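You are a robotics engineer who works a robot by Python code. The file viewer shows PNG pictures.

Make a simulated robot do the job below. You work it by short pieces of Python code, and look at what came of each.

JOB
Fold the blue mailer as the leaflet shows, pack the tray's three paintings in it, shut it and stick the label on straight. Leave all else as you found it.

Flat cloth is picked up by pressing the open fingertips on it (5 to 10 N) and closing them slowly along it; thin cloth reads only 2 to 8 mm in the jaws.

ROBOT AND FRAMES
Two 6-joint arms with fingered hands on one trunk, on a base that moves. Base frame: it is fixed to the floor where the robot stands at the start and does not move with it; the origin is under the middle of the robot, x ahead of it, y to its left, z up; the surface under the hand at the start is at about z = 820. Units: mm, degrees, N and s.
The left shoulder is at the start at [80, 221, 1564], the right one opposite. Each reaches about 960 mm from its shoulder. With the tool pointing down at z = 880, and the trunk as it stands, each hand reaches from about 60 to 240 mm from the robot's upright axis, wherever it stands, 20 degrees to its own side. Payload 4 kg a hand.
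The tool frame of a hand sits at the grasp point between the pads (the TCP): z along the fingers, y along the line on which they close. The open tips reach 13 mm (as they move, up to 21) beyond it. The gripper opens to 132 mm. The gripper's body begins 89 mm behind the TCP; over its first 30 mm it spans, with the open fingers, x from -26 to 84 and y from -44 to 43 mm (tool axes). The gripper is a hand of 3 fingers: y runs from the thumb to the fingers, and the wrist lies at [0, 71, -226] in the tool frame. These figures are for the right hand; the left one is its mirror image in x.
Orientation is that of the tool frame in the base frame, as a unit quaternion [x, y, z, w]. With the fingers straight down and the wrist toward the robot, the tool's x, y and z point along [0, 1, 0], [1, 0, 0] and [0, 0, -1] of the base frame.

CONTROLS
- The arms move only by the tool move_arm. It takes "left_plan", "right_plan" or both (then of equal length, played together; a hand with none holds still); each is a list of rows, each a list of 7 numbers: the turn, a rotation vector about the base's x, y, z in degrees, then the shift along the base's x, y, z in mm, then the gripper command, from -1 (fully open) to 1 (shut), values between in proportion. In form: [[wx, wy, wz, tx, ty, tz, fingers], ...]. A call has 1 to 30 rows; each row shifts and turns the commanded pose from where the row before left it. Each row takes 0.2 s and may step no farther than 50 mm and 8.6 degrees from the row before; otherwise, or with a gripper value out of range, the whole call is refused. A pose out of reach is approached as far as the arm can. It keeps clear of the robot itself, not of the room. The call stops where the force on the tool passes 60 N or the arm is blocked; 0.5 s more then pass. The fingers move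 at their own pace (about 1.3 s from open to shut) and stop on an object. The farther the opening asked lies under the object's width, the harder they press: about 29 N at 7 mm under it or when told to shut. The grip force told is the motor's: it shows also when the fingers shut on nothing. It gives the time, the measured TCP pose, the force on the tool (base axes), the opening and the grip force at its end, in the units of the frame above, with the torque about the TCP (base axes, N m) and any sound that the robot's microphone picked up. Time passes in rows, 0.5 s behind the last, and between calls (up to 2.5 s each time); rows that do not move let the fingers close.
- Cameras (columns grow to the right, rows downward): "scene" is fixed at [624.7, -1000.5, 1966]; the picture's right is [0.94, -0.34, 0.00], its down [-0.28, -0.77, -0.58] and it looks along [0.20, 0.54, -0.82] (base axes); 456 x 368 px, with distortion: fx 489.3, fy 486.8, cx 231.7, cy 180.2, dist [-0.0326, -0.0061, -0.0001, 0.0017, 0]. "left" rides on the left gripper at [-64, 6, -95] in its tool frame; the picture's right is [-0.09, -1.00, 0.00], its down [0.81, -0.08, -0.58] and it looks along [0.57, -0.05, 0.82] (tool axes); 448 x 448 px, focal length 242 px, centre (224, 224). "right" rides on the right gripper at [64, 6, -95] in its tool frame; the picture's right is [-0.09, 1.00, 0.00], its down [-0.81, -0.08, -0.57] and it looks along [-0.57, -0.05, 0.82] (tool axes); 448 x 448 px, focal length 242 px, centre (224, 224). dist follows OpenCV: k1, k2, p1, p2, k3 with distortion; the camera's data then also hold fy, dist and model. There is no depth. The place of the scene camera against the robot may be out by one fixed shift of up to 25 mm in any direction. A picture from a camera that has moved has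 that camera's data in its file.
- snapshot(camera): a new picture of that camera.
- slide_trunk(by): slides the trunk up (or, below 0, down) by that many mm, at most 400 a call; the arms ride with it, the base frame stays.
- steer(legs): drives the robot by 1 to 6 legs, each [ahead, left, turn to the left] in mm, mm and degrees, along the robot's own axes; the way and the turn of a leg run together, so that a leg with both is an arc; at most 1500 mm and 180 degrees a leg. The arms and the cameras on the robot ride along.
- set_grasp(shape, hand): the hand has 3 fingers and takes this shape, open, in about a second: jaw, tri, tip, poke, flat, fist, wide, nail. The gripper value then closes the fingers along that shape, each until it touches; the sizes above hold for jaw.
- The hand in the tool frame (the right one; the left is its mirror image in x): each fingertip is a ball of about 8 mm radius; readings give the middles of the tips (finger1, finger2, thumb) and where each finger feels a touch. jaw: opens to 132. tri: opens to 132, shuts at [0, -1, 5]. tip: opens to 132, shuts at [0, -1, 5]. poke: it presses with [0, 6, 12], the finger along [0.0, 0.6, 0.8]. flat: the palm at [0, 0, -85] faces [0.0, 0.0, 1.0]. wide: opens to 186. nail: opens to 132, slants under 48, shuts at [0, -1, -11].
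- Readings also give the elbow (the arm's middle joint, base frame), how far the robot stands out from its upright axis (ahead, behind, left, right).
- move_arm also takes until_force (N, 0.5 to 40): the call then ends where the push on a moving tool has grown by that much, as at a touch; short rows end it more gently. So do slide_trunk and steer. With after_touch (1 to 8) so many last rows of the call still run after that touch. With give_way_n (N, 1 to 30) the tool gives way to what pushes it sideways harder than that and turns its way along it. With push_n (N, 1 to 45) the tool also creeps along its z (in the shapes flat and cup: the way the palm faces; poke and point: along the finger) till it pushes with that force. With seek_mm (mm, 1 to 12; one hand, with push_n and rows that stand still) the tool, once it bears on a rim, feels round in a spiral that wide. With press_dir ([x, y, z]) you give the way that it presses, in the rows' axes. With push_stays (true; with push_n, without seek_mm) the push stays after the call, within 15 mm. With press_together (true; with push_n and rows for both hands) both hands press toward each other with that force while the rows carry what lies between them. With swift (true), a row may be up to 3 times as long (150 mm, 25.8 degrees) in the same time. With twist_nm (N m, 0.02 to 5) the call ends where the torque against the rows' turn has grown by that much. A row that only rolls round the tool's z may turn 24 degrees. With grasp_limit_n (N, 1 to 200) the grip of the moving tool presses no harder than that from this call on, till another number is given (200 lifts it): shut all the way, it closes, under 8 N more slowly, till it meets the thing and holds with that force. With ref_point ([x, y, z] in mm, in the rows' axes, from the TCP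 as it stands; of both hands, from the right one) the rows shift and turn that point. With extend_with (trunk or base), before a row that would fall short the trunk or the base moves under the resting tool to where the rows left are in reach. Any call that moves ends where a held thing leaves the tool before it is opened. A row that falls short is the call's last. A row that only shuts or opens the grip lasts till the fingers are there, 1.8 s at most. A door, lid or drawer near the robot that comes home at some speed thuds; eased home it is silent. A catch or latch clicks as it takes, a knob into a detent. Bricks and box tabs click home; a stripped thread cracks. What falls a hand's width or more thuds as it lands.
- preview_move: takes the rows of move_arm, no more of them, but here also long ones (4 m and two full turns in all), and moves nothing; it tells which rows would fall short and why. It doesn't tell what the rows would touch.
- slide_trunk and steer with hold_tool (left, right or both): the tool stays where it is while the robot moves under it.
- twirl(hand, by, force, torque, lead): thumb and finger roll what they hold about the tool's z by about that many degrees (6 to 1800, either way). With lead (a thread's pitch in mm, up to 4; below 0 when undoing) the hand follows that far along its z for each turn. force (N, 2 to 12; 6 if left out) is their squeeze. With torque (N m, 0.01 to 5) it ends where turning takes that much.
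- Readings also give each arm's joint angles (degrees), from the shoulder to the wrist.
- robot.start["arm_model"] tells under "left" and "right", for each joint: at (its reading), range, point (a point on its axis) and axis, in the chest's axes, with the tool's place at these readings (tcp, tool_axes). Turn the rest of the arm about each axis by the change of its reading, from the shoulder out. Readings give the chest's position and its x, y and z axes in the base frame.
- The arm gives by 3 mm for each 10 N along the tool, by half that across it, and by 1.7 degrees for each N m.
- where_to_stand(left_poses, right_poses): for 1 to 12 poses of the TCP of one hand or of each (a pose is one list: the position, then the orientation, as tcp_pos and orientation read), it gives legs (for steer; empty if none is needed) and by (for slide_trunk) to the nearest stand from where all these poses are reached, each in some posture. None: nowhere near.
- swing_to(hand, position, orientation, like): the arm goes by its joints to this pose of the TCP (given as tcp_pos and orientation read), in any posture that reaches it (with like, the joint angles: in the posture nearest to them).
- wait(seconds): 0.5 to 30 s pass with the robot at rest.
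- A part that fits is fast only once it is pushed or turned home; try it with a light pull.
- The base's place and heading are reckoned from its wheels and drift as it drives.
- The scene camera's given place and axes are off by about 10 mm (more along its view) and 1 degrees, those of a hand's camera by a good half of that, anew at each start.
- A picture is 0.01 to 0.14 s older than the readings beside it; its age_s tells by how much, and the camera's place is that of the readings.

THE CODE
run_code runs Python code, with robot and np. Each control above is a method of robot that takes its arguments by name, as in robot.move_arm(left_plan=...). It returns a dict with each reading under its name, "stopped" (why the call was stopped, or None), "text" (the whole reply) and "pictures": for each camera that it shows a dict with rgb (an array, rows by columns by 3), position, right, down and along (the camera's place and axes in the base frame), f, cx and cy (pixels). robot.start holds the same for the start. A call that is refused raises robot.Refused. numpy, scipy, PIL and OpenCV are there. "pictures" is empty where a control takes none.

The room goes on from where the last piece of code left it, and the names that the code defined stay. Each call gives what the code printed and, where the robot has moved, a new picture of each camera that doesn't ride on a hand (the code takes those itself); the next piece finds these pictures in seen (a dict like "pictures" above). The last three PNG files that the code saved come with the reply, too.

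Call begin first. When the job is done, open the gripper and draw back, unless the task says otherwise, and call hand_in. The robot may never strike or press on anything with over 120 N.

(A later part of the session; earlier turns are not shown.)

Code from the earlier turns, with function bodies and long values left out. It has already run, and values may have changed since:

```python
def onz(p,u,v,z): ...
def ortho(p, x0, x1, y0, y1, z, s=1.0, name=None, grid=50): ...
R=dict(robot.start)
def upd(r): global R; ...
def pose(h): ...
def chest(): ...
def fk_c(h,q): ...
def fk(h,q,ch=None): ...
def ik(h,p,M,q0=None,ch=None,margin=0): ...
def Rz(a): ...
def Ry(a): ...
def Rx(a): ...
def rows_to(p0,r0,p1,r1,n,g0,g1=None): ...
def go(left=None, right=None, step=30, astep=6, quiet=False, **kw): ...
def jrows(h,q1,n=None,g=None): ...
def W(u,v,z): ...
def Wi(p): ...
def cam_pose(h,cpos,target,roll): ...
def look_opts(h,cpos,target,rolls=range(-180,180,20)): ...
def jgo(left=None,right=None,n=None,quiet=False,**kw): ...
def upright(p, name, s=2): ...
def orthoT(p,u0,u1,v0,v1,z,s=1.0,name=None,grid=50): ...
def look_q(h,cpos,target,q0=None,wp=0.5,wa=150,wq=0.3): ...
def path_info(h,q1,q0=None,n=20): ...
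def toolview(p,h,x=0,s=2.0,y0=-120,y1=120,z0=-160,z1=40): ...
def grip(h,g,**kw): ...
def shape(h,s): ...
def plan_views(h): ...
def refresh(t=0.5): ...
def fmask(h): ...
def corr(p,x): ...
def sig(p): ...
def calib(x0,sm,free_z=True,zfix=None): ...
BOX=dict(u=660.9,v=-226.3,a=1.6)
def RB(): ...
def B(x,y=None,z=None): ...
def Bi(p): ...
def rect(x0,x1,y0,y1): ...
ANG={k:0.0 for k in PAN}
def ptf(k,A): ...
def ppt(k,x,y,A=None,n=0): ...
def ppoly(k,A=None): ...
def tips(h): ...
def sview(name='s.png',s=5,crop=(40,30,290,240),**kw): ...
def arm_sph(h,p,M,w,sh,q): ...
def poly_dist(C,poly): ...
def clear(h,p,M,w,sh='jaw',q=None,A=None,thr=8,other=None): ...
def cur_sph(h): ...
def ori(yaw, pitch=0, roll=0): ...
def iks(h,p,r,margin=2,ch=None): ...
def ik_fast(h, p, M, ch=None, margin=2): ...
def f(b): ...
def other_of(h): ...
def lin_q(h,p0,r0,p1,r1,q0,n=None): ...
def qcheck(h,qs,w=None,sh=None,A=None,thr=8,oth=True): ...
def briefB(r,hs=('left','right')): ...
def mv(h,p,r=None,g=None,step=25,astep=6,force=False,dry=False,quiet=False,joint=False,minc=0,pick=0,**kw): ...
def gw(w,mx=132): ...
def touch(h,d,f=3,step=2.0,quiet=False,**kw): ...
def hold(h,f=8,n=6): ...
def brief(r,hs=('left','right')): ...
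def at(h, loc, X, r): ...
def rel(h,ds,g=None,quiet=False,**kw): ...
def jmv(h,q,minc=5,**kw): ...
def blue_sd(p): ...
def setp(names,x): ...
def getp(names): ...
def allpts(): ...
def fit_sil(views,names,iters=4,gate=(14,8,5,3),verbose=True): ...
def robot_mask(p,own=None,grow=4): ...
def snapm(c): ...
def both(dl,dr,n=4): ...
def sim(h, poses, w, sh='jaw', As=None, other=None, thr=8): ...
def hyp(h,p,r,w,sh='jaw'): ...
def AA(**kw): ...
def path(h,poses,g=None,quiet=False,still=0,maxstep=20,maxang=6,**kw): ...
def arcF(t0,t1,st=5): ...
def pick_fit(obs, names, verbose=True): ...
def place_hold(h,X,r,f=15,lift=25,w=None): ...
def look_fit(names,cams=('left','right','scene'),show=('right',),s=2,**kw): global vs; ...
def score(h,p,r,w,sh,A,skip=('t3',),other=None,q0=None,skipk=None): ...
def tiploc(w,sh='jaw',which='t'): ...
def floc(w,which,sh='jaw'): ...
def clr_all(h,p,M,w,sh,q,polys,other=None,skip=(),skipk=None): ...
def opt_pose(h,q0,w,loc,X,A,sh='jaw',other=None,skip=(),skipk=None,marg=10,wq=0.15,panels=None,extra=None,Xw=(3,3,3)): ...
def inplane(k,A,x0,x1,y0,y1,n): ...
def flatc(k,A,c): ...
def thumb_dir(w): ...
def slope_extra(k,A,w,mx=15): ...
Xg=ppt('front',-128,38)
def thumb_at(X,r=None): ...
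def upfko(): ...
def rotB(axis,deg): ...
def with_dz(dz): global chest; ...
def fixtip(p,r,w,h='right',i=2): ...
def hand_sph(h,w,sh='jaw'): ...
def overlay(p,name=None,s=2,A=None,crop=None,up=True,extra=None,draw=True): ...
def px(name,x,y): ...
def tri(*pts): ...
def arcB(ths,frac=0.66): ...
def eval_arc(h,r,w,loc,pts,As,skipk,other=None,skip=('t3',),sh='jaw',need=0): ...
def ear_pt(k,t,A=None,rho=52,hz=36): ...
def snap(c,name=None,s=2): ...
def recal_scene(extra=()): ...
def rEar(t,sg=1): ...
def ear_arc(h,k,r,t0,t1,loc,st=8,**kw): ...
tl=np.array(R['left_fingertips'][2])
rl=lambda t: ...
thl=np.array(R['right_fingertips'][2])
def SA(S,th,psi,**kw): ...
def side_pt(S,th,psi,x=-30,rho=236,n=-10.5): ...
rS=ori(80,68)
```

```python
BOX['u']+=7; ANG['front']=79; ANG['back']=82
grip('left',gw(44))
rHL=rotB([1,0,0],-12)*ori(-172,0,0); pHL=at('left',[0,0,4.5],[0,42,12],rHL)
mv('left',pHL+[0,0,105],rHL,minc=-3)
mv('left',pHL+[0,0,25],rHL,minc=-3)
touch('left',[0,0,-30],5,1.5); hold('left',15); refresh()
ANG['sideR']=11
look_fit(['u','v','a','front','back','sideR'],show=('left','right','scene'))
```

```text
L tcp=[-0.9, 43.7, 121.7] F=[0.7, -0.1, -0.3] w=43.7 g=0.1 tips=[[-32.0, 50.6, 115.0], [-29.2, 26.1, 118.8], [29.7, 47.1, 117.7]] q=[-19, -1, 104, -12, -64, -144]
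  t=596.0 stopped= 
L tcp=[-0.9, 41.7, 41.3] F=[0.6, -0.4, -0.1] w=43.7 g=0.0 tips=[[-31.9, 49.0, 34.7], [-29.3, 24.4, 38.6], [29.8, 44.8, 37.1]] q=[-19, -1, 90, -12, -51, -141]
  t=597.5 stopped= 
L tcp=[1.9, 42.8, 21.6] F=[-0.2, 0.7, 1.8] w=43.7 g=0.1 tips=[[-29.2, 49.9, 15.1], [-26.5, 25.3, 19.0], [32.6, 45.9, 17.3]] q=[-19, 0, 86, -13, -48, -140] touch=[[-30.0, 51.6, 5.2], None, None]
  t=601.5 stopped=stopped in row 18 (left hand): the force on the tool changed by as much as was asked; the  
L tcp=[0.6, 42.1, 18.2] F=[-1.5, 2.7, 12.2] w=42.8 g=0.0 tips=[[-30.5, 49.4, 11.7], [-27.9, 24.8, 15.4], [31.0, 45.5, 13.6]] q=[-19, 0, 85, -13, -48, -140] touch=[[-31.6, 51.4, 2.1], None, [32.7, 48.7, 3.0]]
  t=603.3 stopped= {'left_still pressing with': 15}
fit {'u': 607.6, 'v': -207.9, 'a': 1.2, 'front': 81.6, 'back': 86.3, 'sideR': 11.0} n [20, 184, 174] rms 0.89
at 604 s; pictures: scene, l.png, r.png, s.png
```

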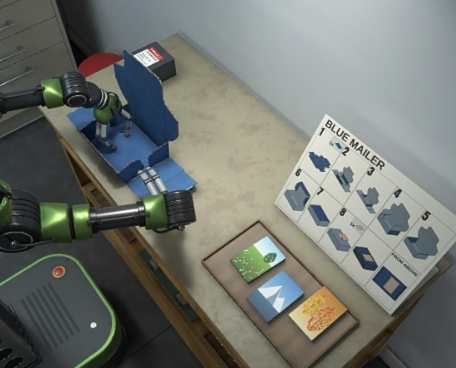

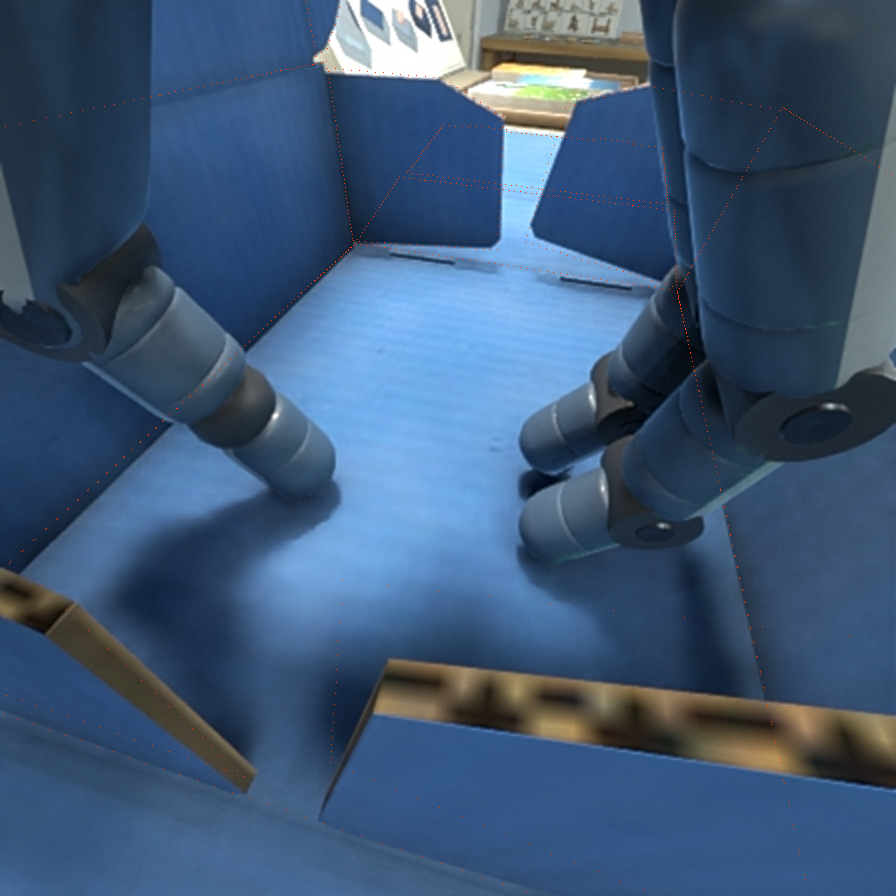

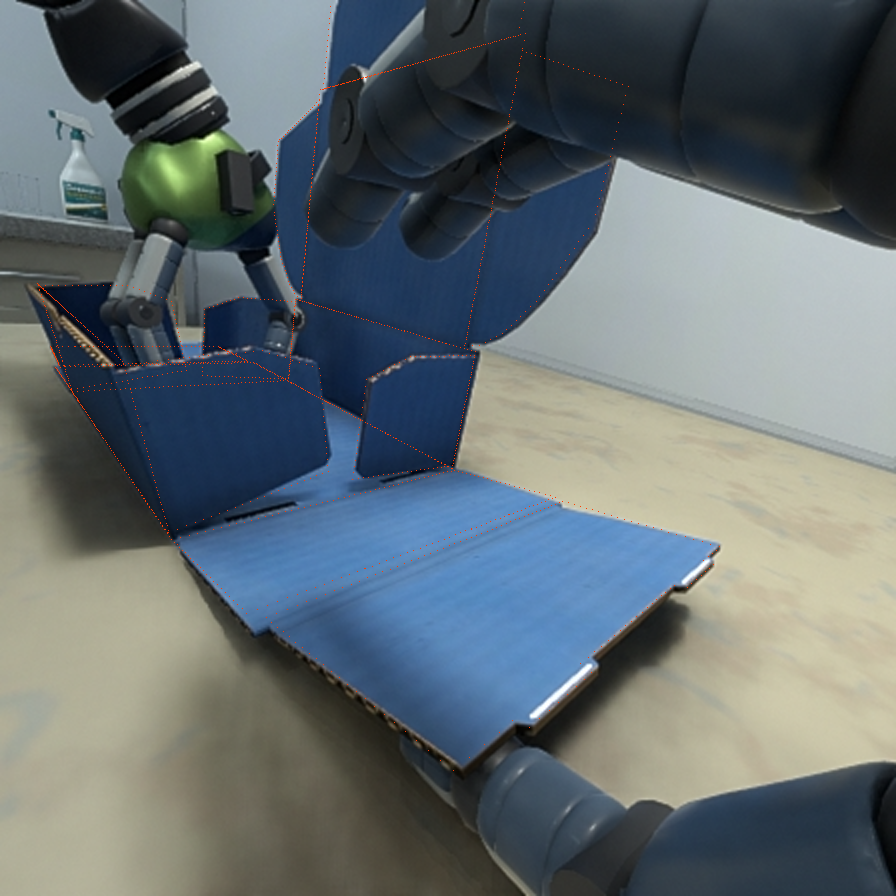

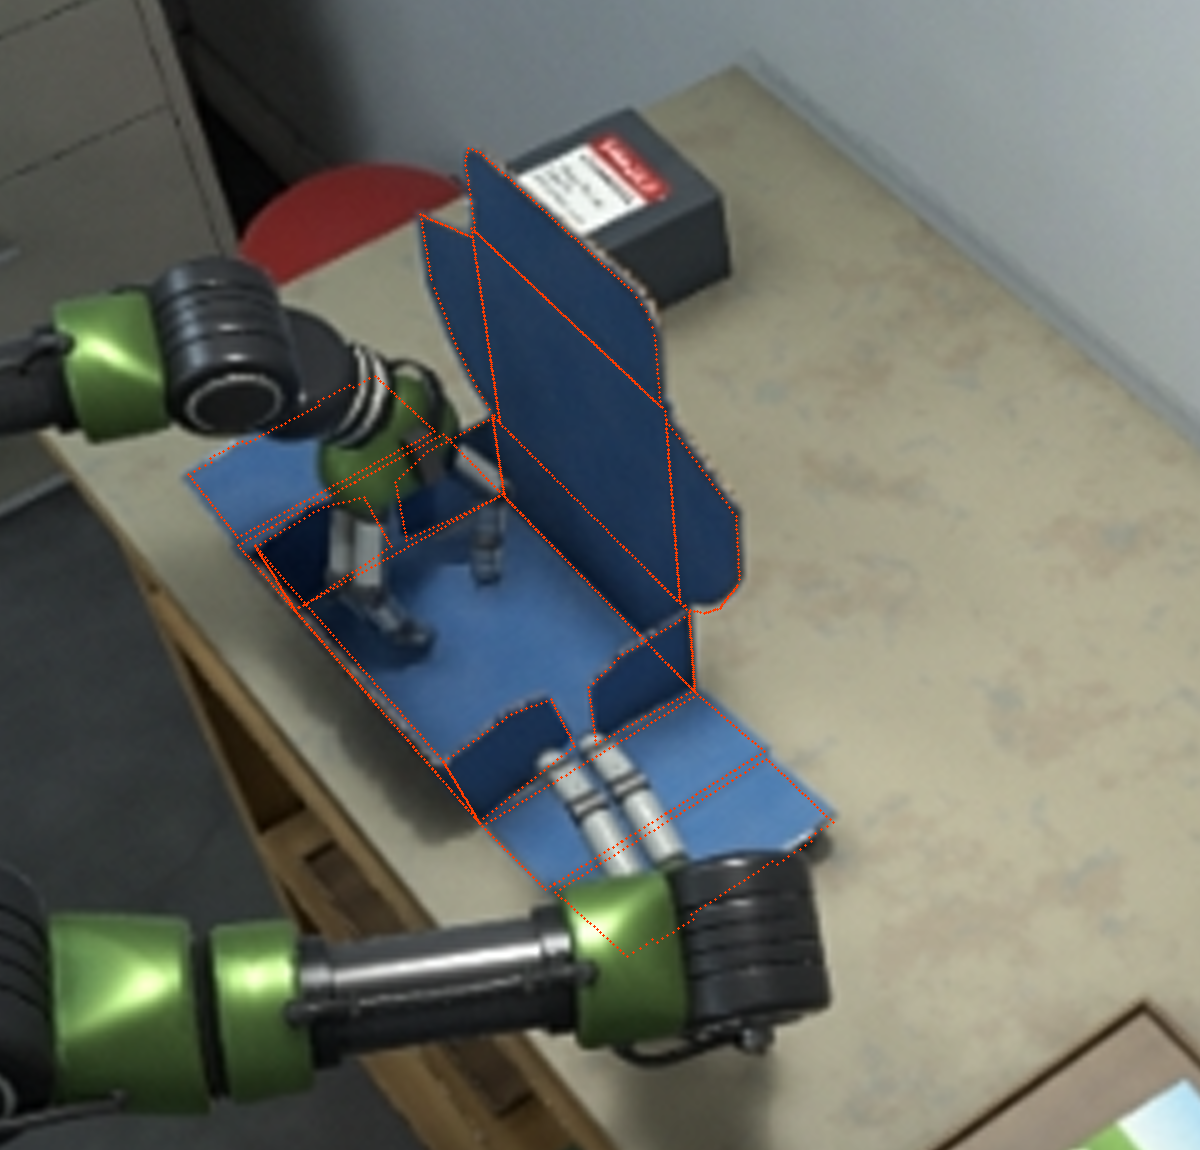

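```python
ANG['front']=78; ANG['back']=85.5
print(Bi(tips('right')[2]))
def arcS(S,h,states,loc,x=-35,rho=236):
    sg=1 if S=='R' else -1; out=[]
    for t,s in states:
        r=ori(80*sg,np.interp(t+s,[12,90,160],[68,60,50])); xx=np.interp(t,[12,40],[-55,x])
        out.append((at(h,loc,side_pt(S,t,s,xx,rho),r),r))
    return out
path('right',arcS('R','right',[(t,0) for t in range(12,61,4)],thl),maxstep=10,still=2)
path('right',arcS('R','right',[(t,0) for t in range(64,93,4)],thl),maxstep=10,still=3)
ANG.update(SA('R',86,10))
look_fit(None,show=('left','right','scene'))
```

```text
[ -57.06628201 -235.98337336    9.66590088]
R tcp=[-31.2, -158.5, 163.2] F=[0.2, -0.8, -0.6] w=105.5 g=0.1 tips=[[-37.2, -124.4, 213.8], [-14.2, -130.2, 214.8], [-35.5, -182.2, 106.5]] q=[12, 2, 98, 24, -100, -90] touch=[None, None, [-34.6, -174.0, 109.9]]
  t=608.2 stopped= {'left_still pressing with': 15}
R tcp=[-30.4, -87.1, 184.0] F=[0.2, -0.9, -0.0] w=102.5 g=0.0 tips=[[-35.9, -49.8, 232.3], [-12.9, -55.6, 233.5], [-35.2, -114.4, 129.0]] q=[0, 1, 104, 20, -102, -78] touch=[None, None, [-35.1, -106.2, 128.3]]
  t=610.8 stopped= {'left_still pressing with': 15}
at 611 s; pictures: scene, l.png, r.png, s.png
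```

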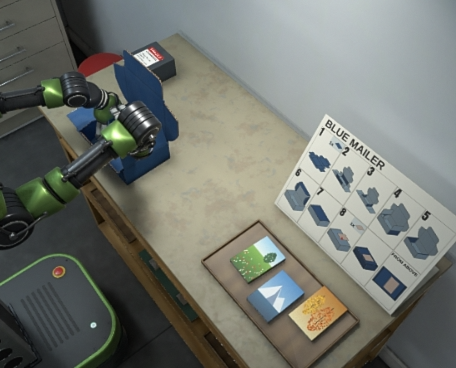

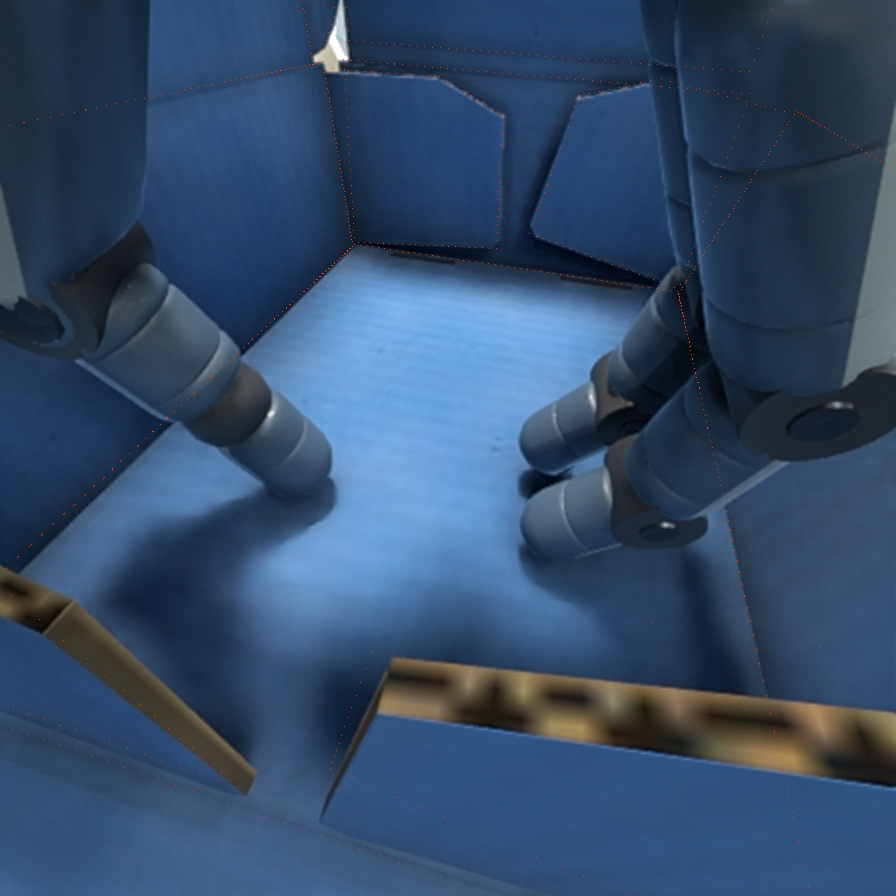

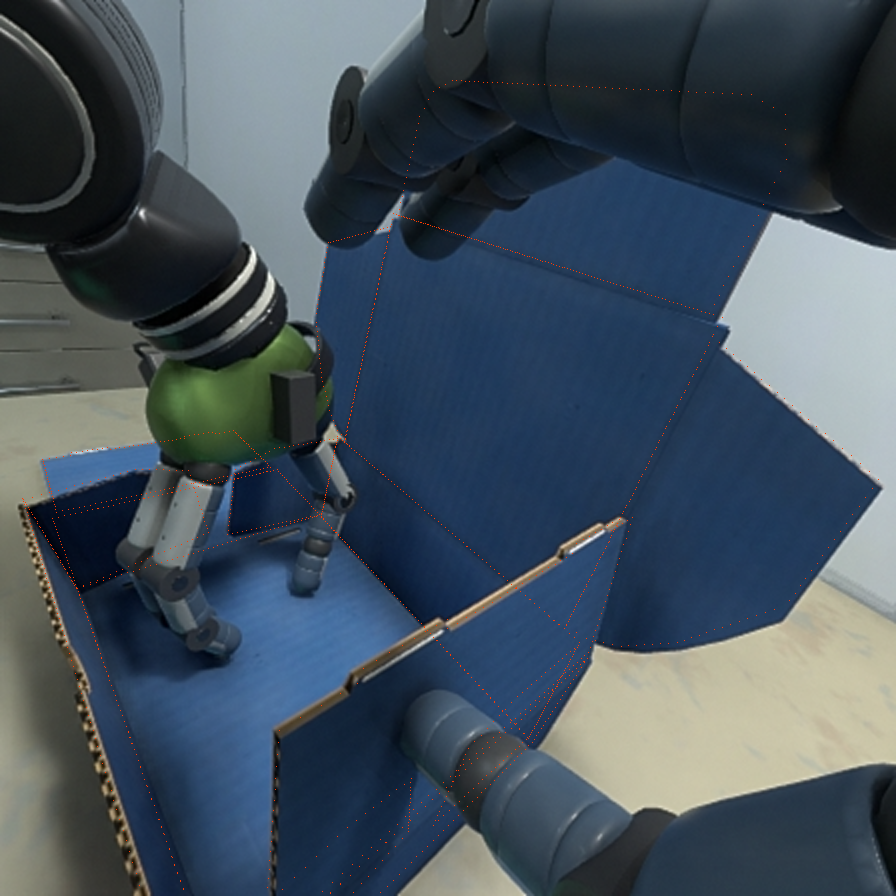

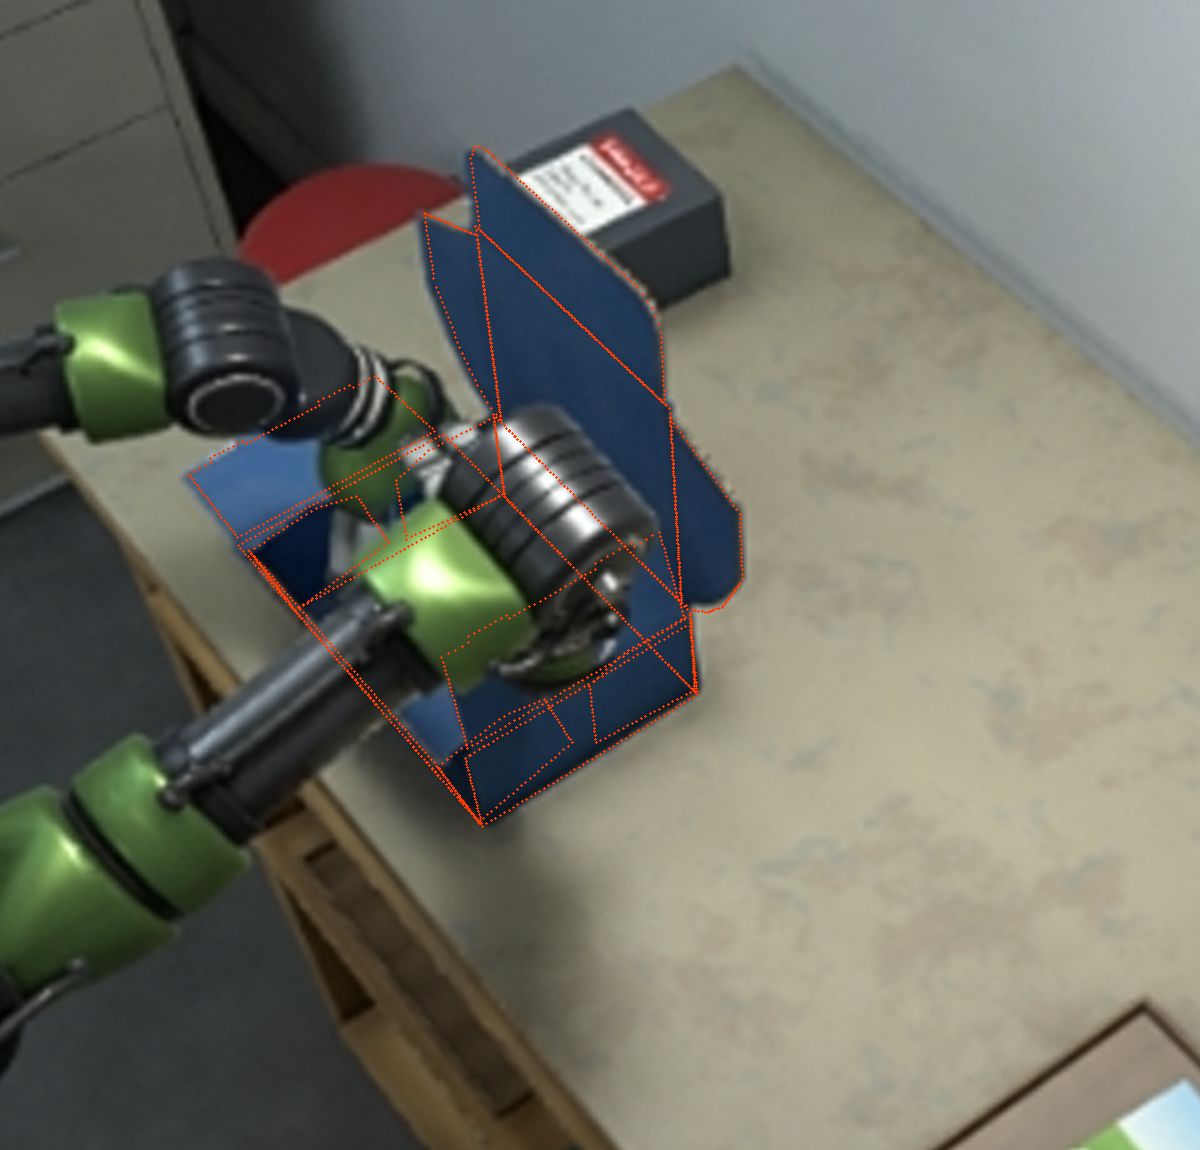

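```python
path('right',arcS('R','right',[(t,0) for t in range(88,44,-4)],thl),maxstep=10,still=4)
ANG.update(SA('R',55,4))
look_fit(['sideR','brR'],cams=('right','scene'),show=('right',))
rel('right',[[0,-10,0]]*4+[[-5,0,15]]*7,quiet=True)
rel('left',[[0,0,14]]*8,quiet=True)
mv('left',B(-50,250,170),quiet=True)
grip('left',gw(105)); tl=np.array(R['left_fingertips'][2]); rSL=ori(-80,68)
mv('left',at('left',tl,[-45,300,80],rSL),rSL)
grip('right',gw(40))
rP=rotB([0,-1,0],12)*ori(180,0); print(RB().inv().apply(rP.apply([0,0,1])))
Xg=ppt('front',-130,-36,n=-0.5)
mv('right',B(Xg+[-20,-120,140]),rP)
mv('right',B(Xg+[-17,0,85]),rP)
look_fit(['u','v','a'],show=('right','left'))
```

```text
R tcp=[-30.7, -180.1, 145.0] F=[0.0, 0.0, -0.0] w=105.2 g=0.1 tips=[[-36.9, -146.3, 195.8], [-13.9, -152.2, 196.8], [-34.7, -203.6, 88.1]] q=[15, 2, 94, 24, -98, -94]
  t=614.0 stopped= {'left_still pressing with': 15}
fit {'sideR': 52.7, 'brR': -3.7} n [120, 103] rms 1.22
Traceback (most recent call last):
  File "code95", line 7, in <module>
    mv('left',B(-50,250,170),quiet=True)
    ~~^^^^^^^^^^^^^^^^^^^^^^^^^^^^^^^^^^
  File "code31", line 35, in mv
    if not o: raise Exception('unreachable')
              ^^^^^^^^^^^^^^^^^^^^^^^^^^^^^^
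Exception: unreachable
at 619 s; pictures: scene, r.png
```

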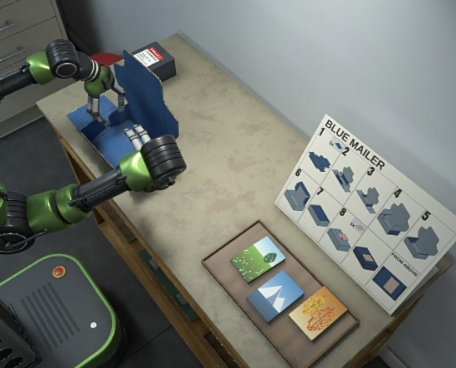

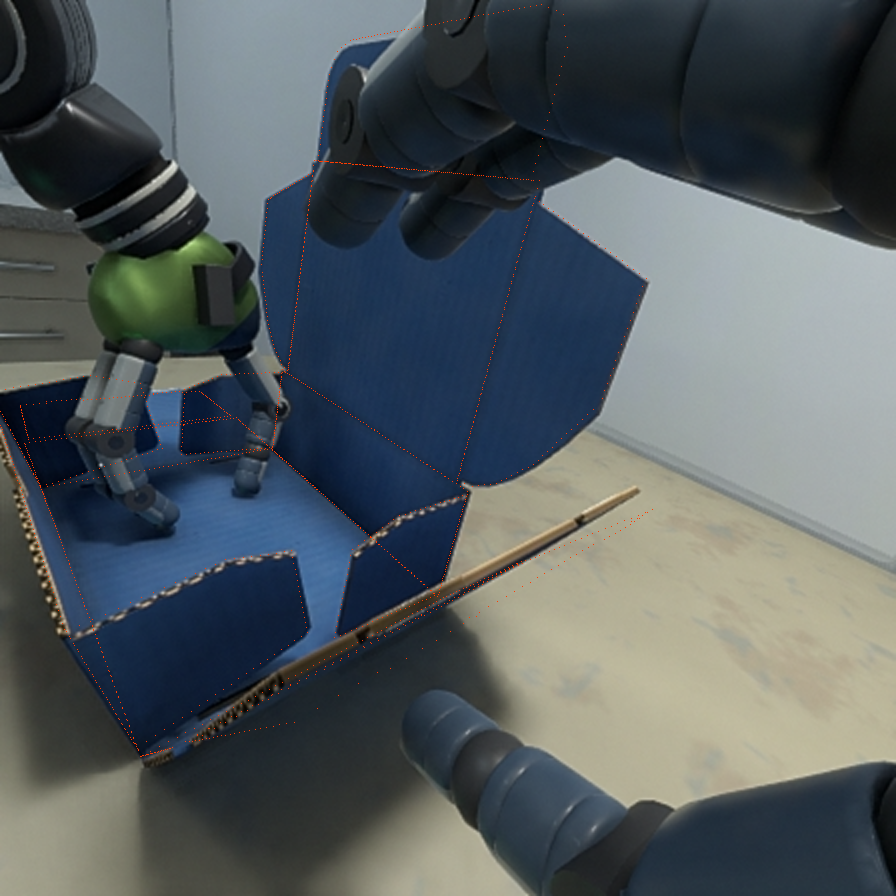

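```python
ANG.update(SA('R',55,2))
mv('left',B(-60,200,180),ori(-130,20),quiet=True)
grip('left',gw(105)); tl=np.array(R['left_fingertips'][2]); rSL=ori(-80,68)
mv('left',at('left',tl,[-45,300,80],rSL),rSL)
grip('right',gw(40))
rP=rotB([0,-1,0],12)*ori(180,0); print(RB().inv().apply(rP.apply([0,0,1])))
Xg=ppt('front',-130,-36,n=-0.5)
mv('right',B(Xg+[-10,-100,150]),rP)
mv('right',B(Xg+[-17,0,85]),rP)
look_fit(['u','v','a'],show=('right','left'))
```

```text
L tcp=[-41.6, 284.0, 137.2] F=[0.0, -0.5, -0.1] w=103.5 g=0.0 tips=[[-48.9, 254.5, 191.3], [-25.3, 259.6, 190.7], [-45.1, 303.3, 78.0]] q=[37, 8, 84, 26, -103, -112]
  t=625.1 stopped= 
[ 2.07911691e-01  4.96494054e-19 -9.78147601e-01]
R tcp=[-99.6, -135.9, 204.9] F=[-0.9, 0.5, 0.1] w=40.0 g=0.1 tips=[[-126.3, -147.4, 193.4], [-125.7, -124.0, 193.8], [-70.1, -135.7, 207.0]] q=[-24, -19, 132, -20, -64, -157]
  t=632.5 stopped= 
R tcp=[-106.7, -35.7, 137.2] F=[0.3, -0.1, 0.6] w=40.0 g=0.0 tips=[[-133.4, -47.3, 125.7], [-132.7, -23.9, 126.0], [-77.2, -35.5, 139.3]] q=[-44, -14, 116, -36, -64, -133]
  t=634.1 stopped= 
fit {'u': 607.3, 'v': -211.5, 'a': 1.9} n [218, 119, 251] rms 1.04
at 634 s; pictures: scene, l.png, r.png
```

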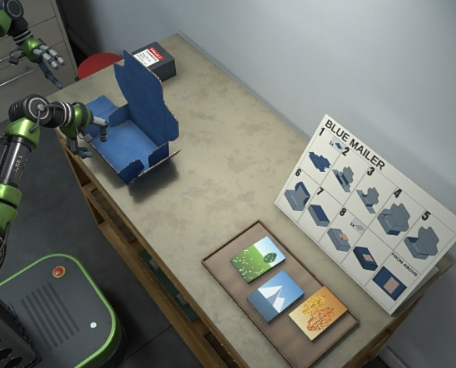

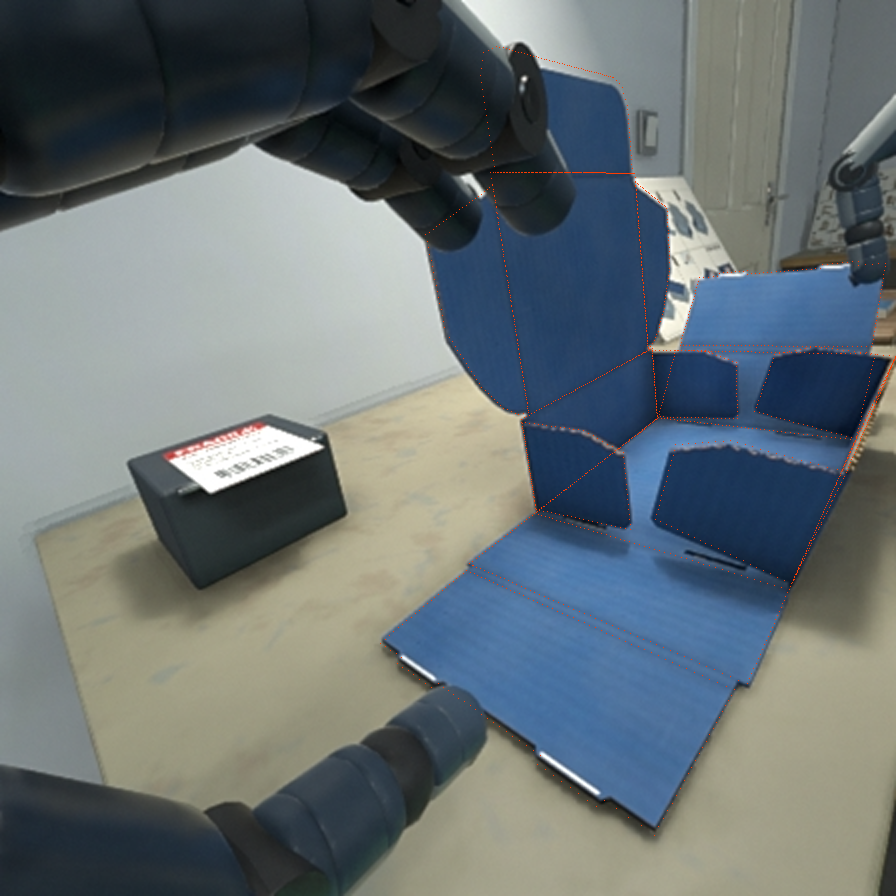

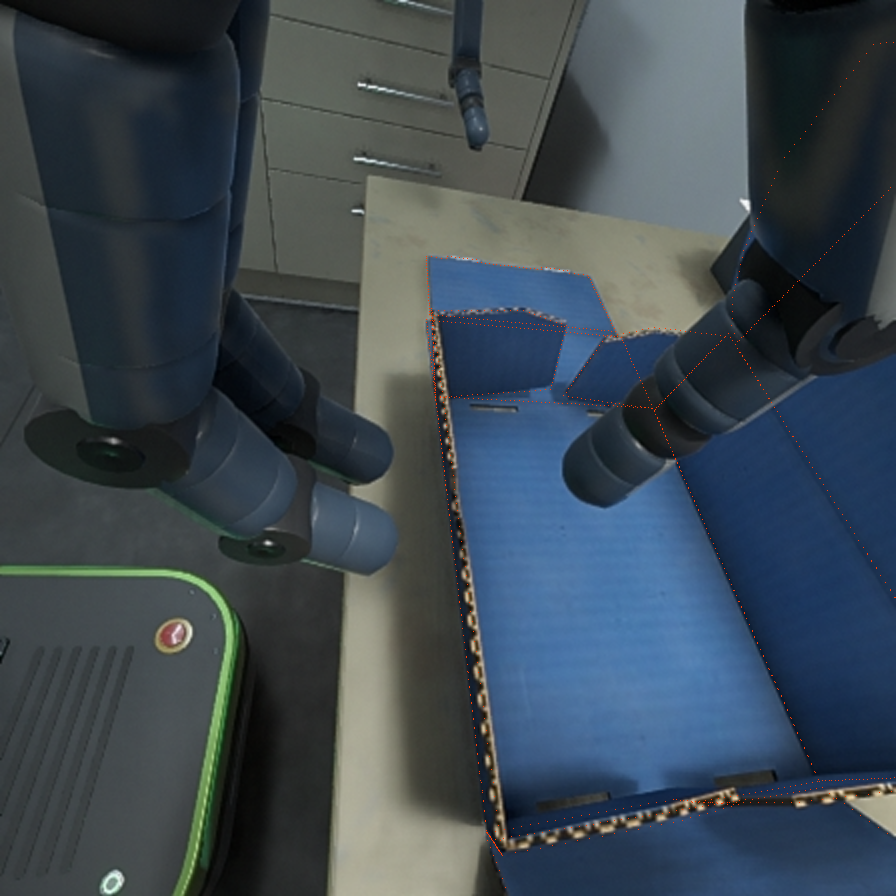

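```python
Xg=ppt('front',-130,-36,n=-0.5)
mv('right',B(Xg+[-1,0,4]),rP,quiet=True)
grip('right',1,grasp_limit_n=10)
pP,rP0=pose('right')
def tilt(a):
    Q=rotB([0,1,0],a); o=B(78,0,0); return (Q.apply(pP-o)+o,Q*rP0)
path('right',[tilt(a) for a in np.linspace(1.5,14,9)],still=3)
mv('left',at('left',tl,[-48,285,13],rSL),rSL)
overlay(snap('left'),'l.png',2)
```

```text
R tcp=[-69.2, -36.4, 95.2] F=[-0.0, -0.4, -0.0] w=0.1 g=10.1 tips=[[-73.9, -47.9, 90.3], [-74.0, -24.1, 90.3], [-59.2, -37.5, 91.5]] q=[-33, -3, 102, -20, -68, -146] touch=[[-68.8, -47.4, 89.7], [-68.4, -23.9, 90.7], [-65.2, -36.4, 91.5]]
  t=640.1 stopped= 
  lin clear: {'table': (4.6, 't3')} [  36.    7.   73.   25.  -92. -115.]
L tcp=[-42.8, 265.7, 70.8] F=[-0.5, 0.3, 1.0] w=103.5 g=0.0 tips=[[-50.4, 236.5, 125.0], [-26.8, 241.2, 124.3], [-46.1, 284.9, 11.6]] q=[35, 7, 73, 26, -92, -115]
  t=641.3 stopped=
at 641 s; pictures: scene, l.png
```

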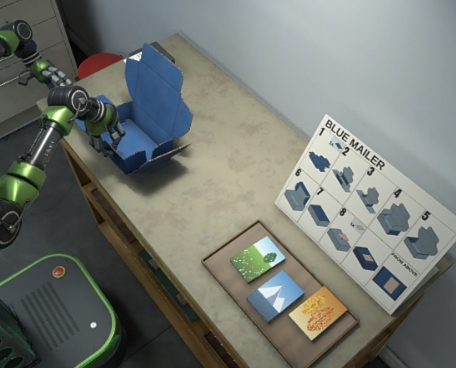

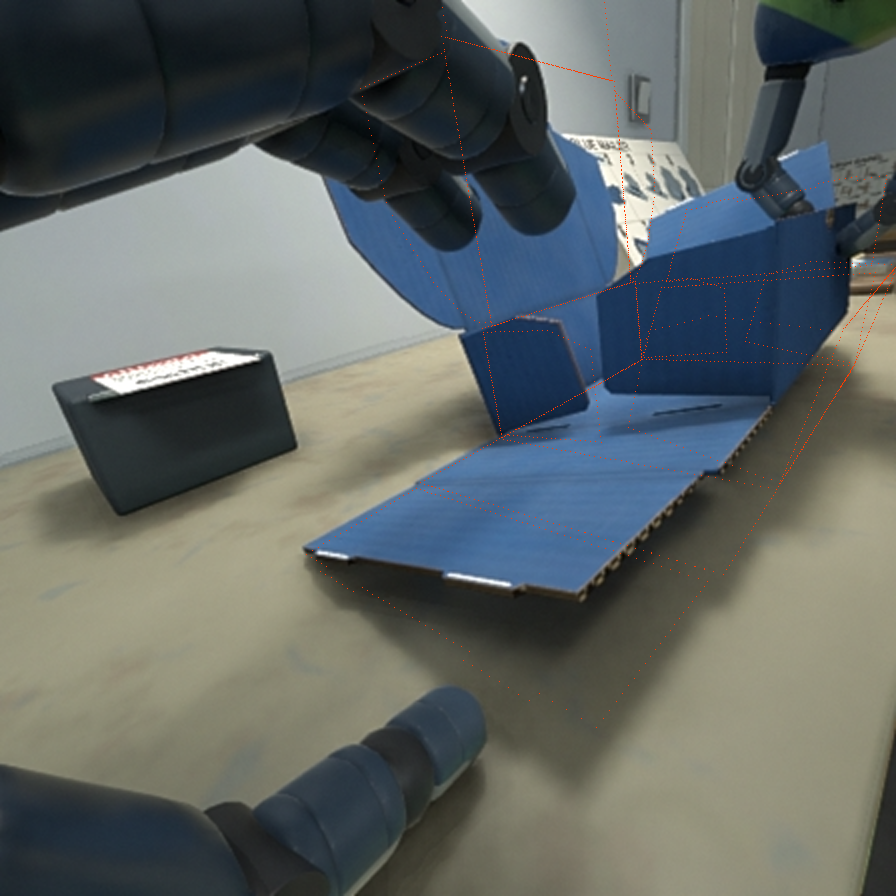

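```python
path('left',[(at('left',tl,[-46,234,12.5],rSL),rSL)],maxstep=8,until_force=3,still=1)
path('right',[tilt(a) for a in np.linspace(12.5,1.5,8)],still=3)
grip('right',gw(40)); 
rel('right',[[-2.4,0,12]]*6,quiet=True)
grip('right',gw(44))
look_fit(None,show=('right',))
rHR=ori(176,0,0); pHR=at('right',[0,0,4.5],[0,-35,12],rHR)
mv('right',pHR+[0,0,105],rHR,minc=-3)
mv('right',pHR+[0,0,25],rHR,minc=-3)
touch('right',[0,0,-30],5,1.5); hold('right',15); refresh()
ANG['sideL']=11
look_fit(['u','v','a','sideL'],show=('left','scene'))
```

```text
L tcp=[-44.6, 216.7, 71.4] F=[0.6, -1.1, 0.2] w=103.5 g=0.0 tips=[[-52.1, 187.3, 125.6], [-28.5, 192.0, 124.9], [-47.9, 236.0, 12.2]] q=[29, 3, 78, 26, -91, -109]
  t=643.8 stopped= 
R tcp=[-87.1, -34.9, 63.7] F=[-0.5, -0.1, -0.0] w=0.0 g=9.6 tips=[[-90.8, -46.9, 56.8], [-90.8, -22.5, 58.0], [-76.6, -35.9, 62.2]] q=[-40, -11, 102, -36, -53, -130] touch=[[-85.3, -46.8, 57.3], [-85.5, -24.1, 58.9], [-82.4, -35.1, 60.8]]
  t=646.0 stopped= 
R tcp=[-0.7, -35.1, 121.6] F=[-0.0, 0.5, 0.1] w=43.8 g=0.0 tips=[[-30.8, -45.0, 116.5], [-29.5, -20.7, 116.4], [30.3, -36.6, 118.0]] q=[-30, 6, 97, -21, -68, -147]
  t=651.4 stopped= 
R tcp=[0.8, -35.5, 42.7] F=[-0.6, -1.0, -0.3] w=43.8 g=0.1 tips=[[-29.3, -45.5, 37.4], [-28.0, -21.1, 37.2], [31.7, -37.1, 39.4]] q=[-30, 6, 83, -24, -55, -141]
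  t=652.7 stopped= 
R tcp=[-0.8, -34.1, 19.0] F=[0.6, -0.2, -0.1] w=44.7 g=0.0 tips=[[-30.9, -44.0, 13.7], [-29.6, -19.6, 13.5], [30.2, -35.6, 15.7]] q=[-30, 6, 78, -25, -52, -138] touch=[[-30.9, -38.9, 3.8], [-29.4, -15.8, 4.2], None]
  t=657.0 stopped=stopped in row 19 (right hand): the force on the tool changed by as much as was asked; the 
R tcp=[0.5, -33.3, 17.4] F=[-2.2, -0.9, 12.7] w=41.0 g=1.4 tips=[[-26.7, -43.3, 12.8], [-23.9, -19.4, 13.2], [26.3, -34.8, 15.6]] q=[-30, 7, 77, -25, -51, -138] touch=[[-25.5, -43.5, 4.5], [-23.4, -20.5, 4.4], [27.7, -35.7, 4.1]]
  t=658.9 stopped= {'right_still pressing with': 15}
fit {'u': 610.6, 'v': -205.8, 'a': 2.2, 'sideL': 12.2} n [172, 0, 162] rms 0.83
at 659 s; pictures: scene, r.png, l.png, s.png
```

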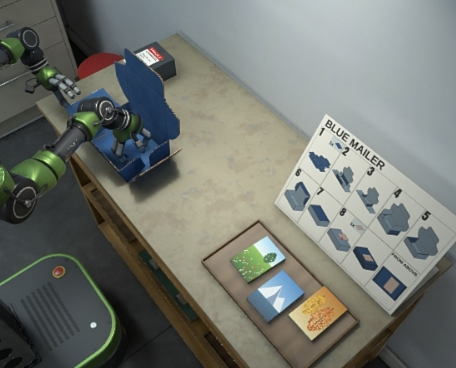

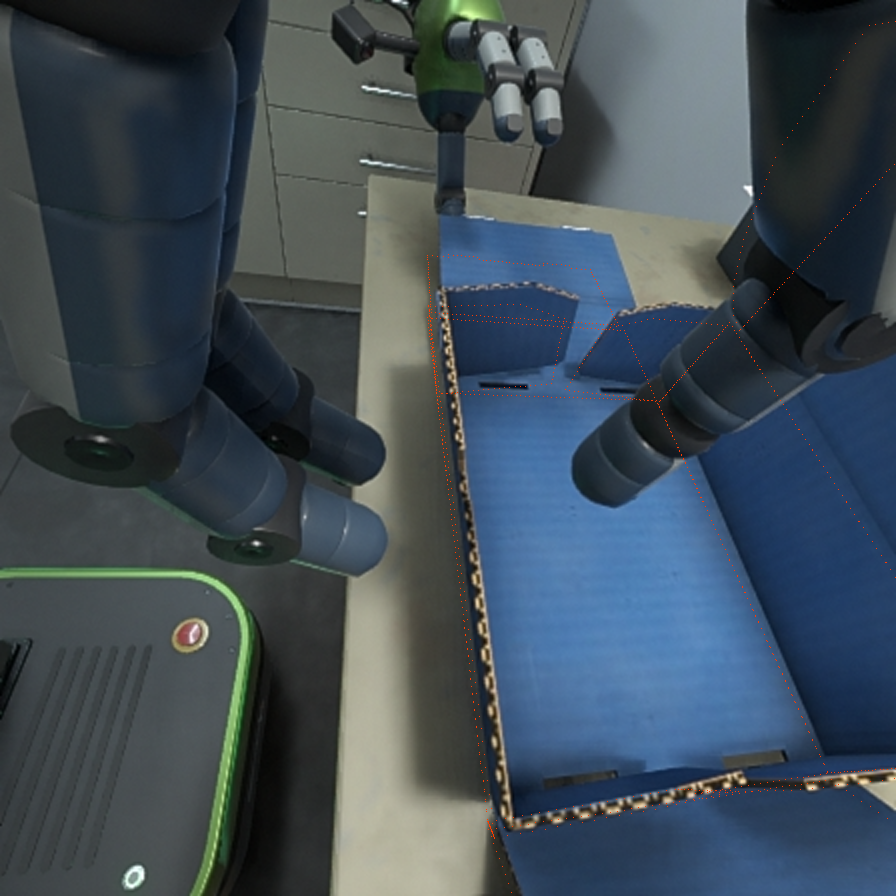

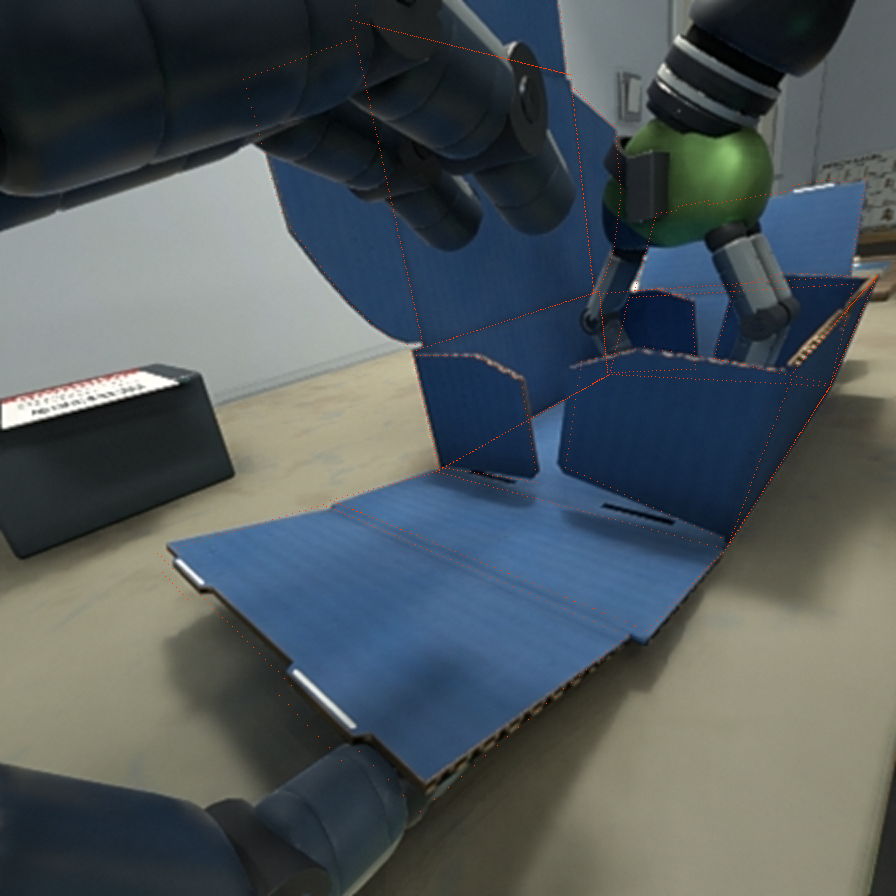

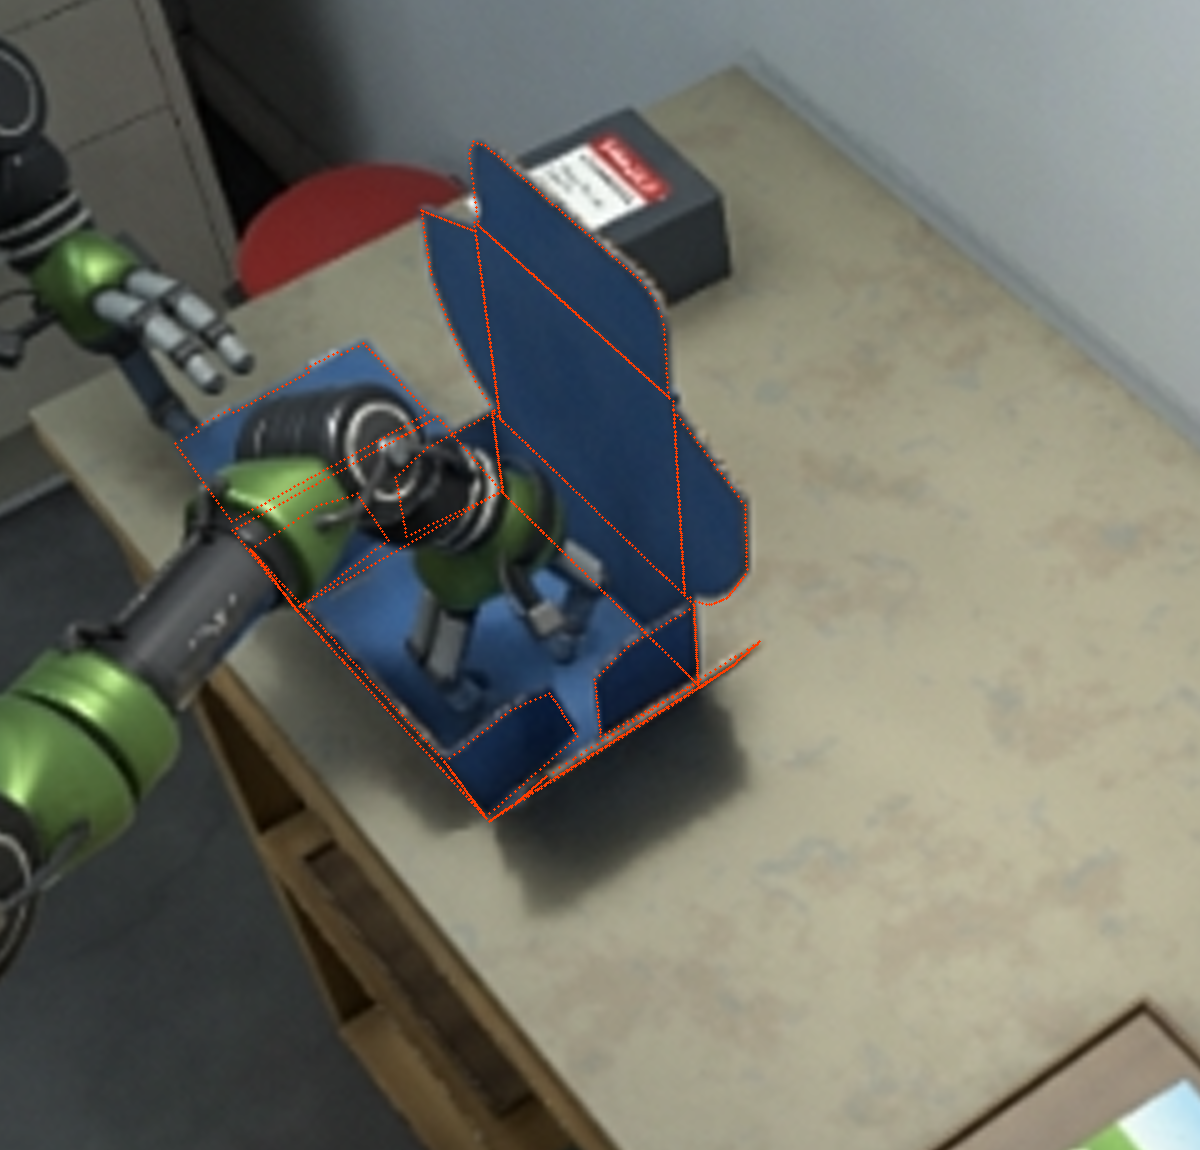

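```python
pick_fit([(*px('l.png',170,543),'inL',(71,257)),(*px('l.png',424,780),'inL',(-71,257)),(*px('l.png',332,508),'sideL',(77,180)),(*px('l.png',643,638),'sideL',(-77,180)),(*px('l.png',725,545),'base',(-77,108)),(*px('l.png',440,466),'base',(77,108))],['u','v','a','sideL'])
ANG['front']=79
path('left',arcS('L','left',[(t,0) for t in range(12,61,4)],tl),maxstep=10,still=1,quiet=True)
path('left',arcS('L','left',[(t,0) for t in range(64,97,4)],tl),maxstep=10,still=3)
ANG.update(SA('L',89,12))
look_fit(None,show=('left',))
path('left',arcS('L','left',[(t,0) for t in range(92,46,-4)],tl),maxstep=10,still=4)
ANG.update(SA('L',56,3))
overlay(snap('left'),'l2.png',2)
```

```text
{'u': 610.3, 'v': -209.2, 'a': 1.6, 'sideL': 12.4} [ 0.8  1.4  3.6  1.4 -6.3 -2.1 -8.  -0.9 -0.1 -0.4  1.2 -0.4]
L tcp=[-29.9, 79.0, 184.9] F=[-0.3, 1.1, -0.1] w=105.6 g=0.0 tips=[[-36.4, 42.0, 234.3], [-12.8, 46.9, 233.9], [-34.0, 105.6, 128.9]] q=[5, -1, 106, 20, -102, -78] touch=[None, None, [-34.6, 98.3, 128.5]]
  t=666.3 stopped= {'right_still pressing with': 15}
L tcp=[-30.1, 178.7, 144.6] F=[0.2, -0.0, 0.2] w=103.1 g=0.0 tips=[[-36.5, 145.8, 196.8], [-13.0, 150.9, 196.2], [-34.4, 201.9, 88.2]] q=[22, 1, 95, 24, -100, -96]
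  t=669.6 stopped= {'right_still pressing with': 15}
at 670 s; pictures: scene, l.png, l2.png
```

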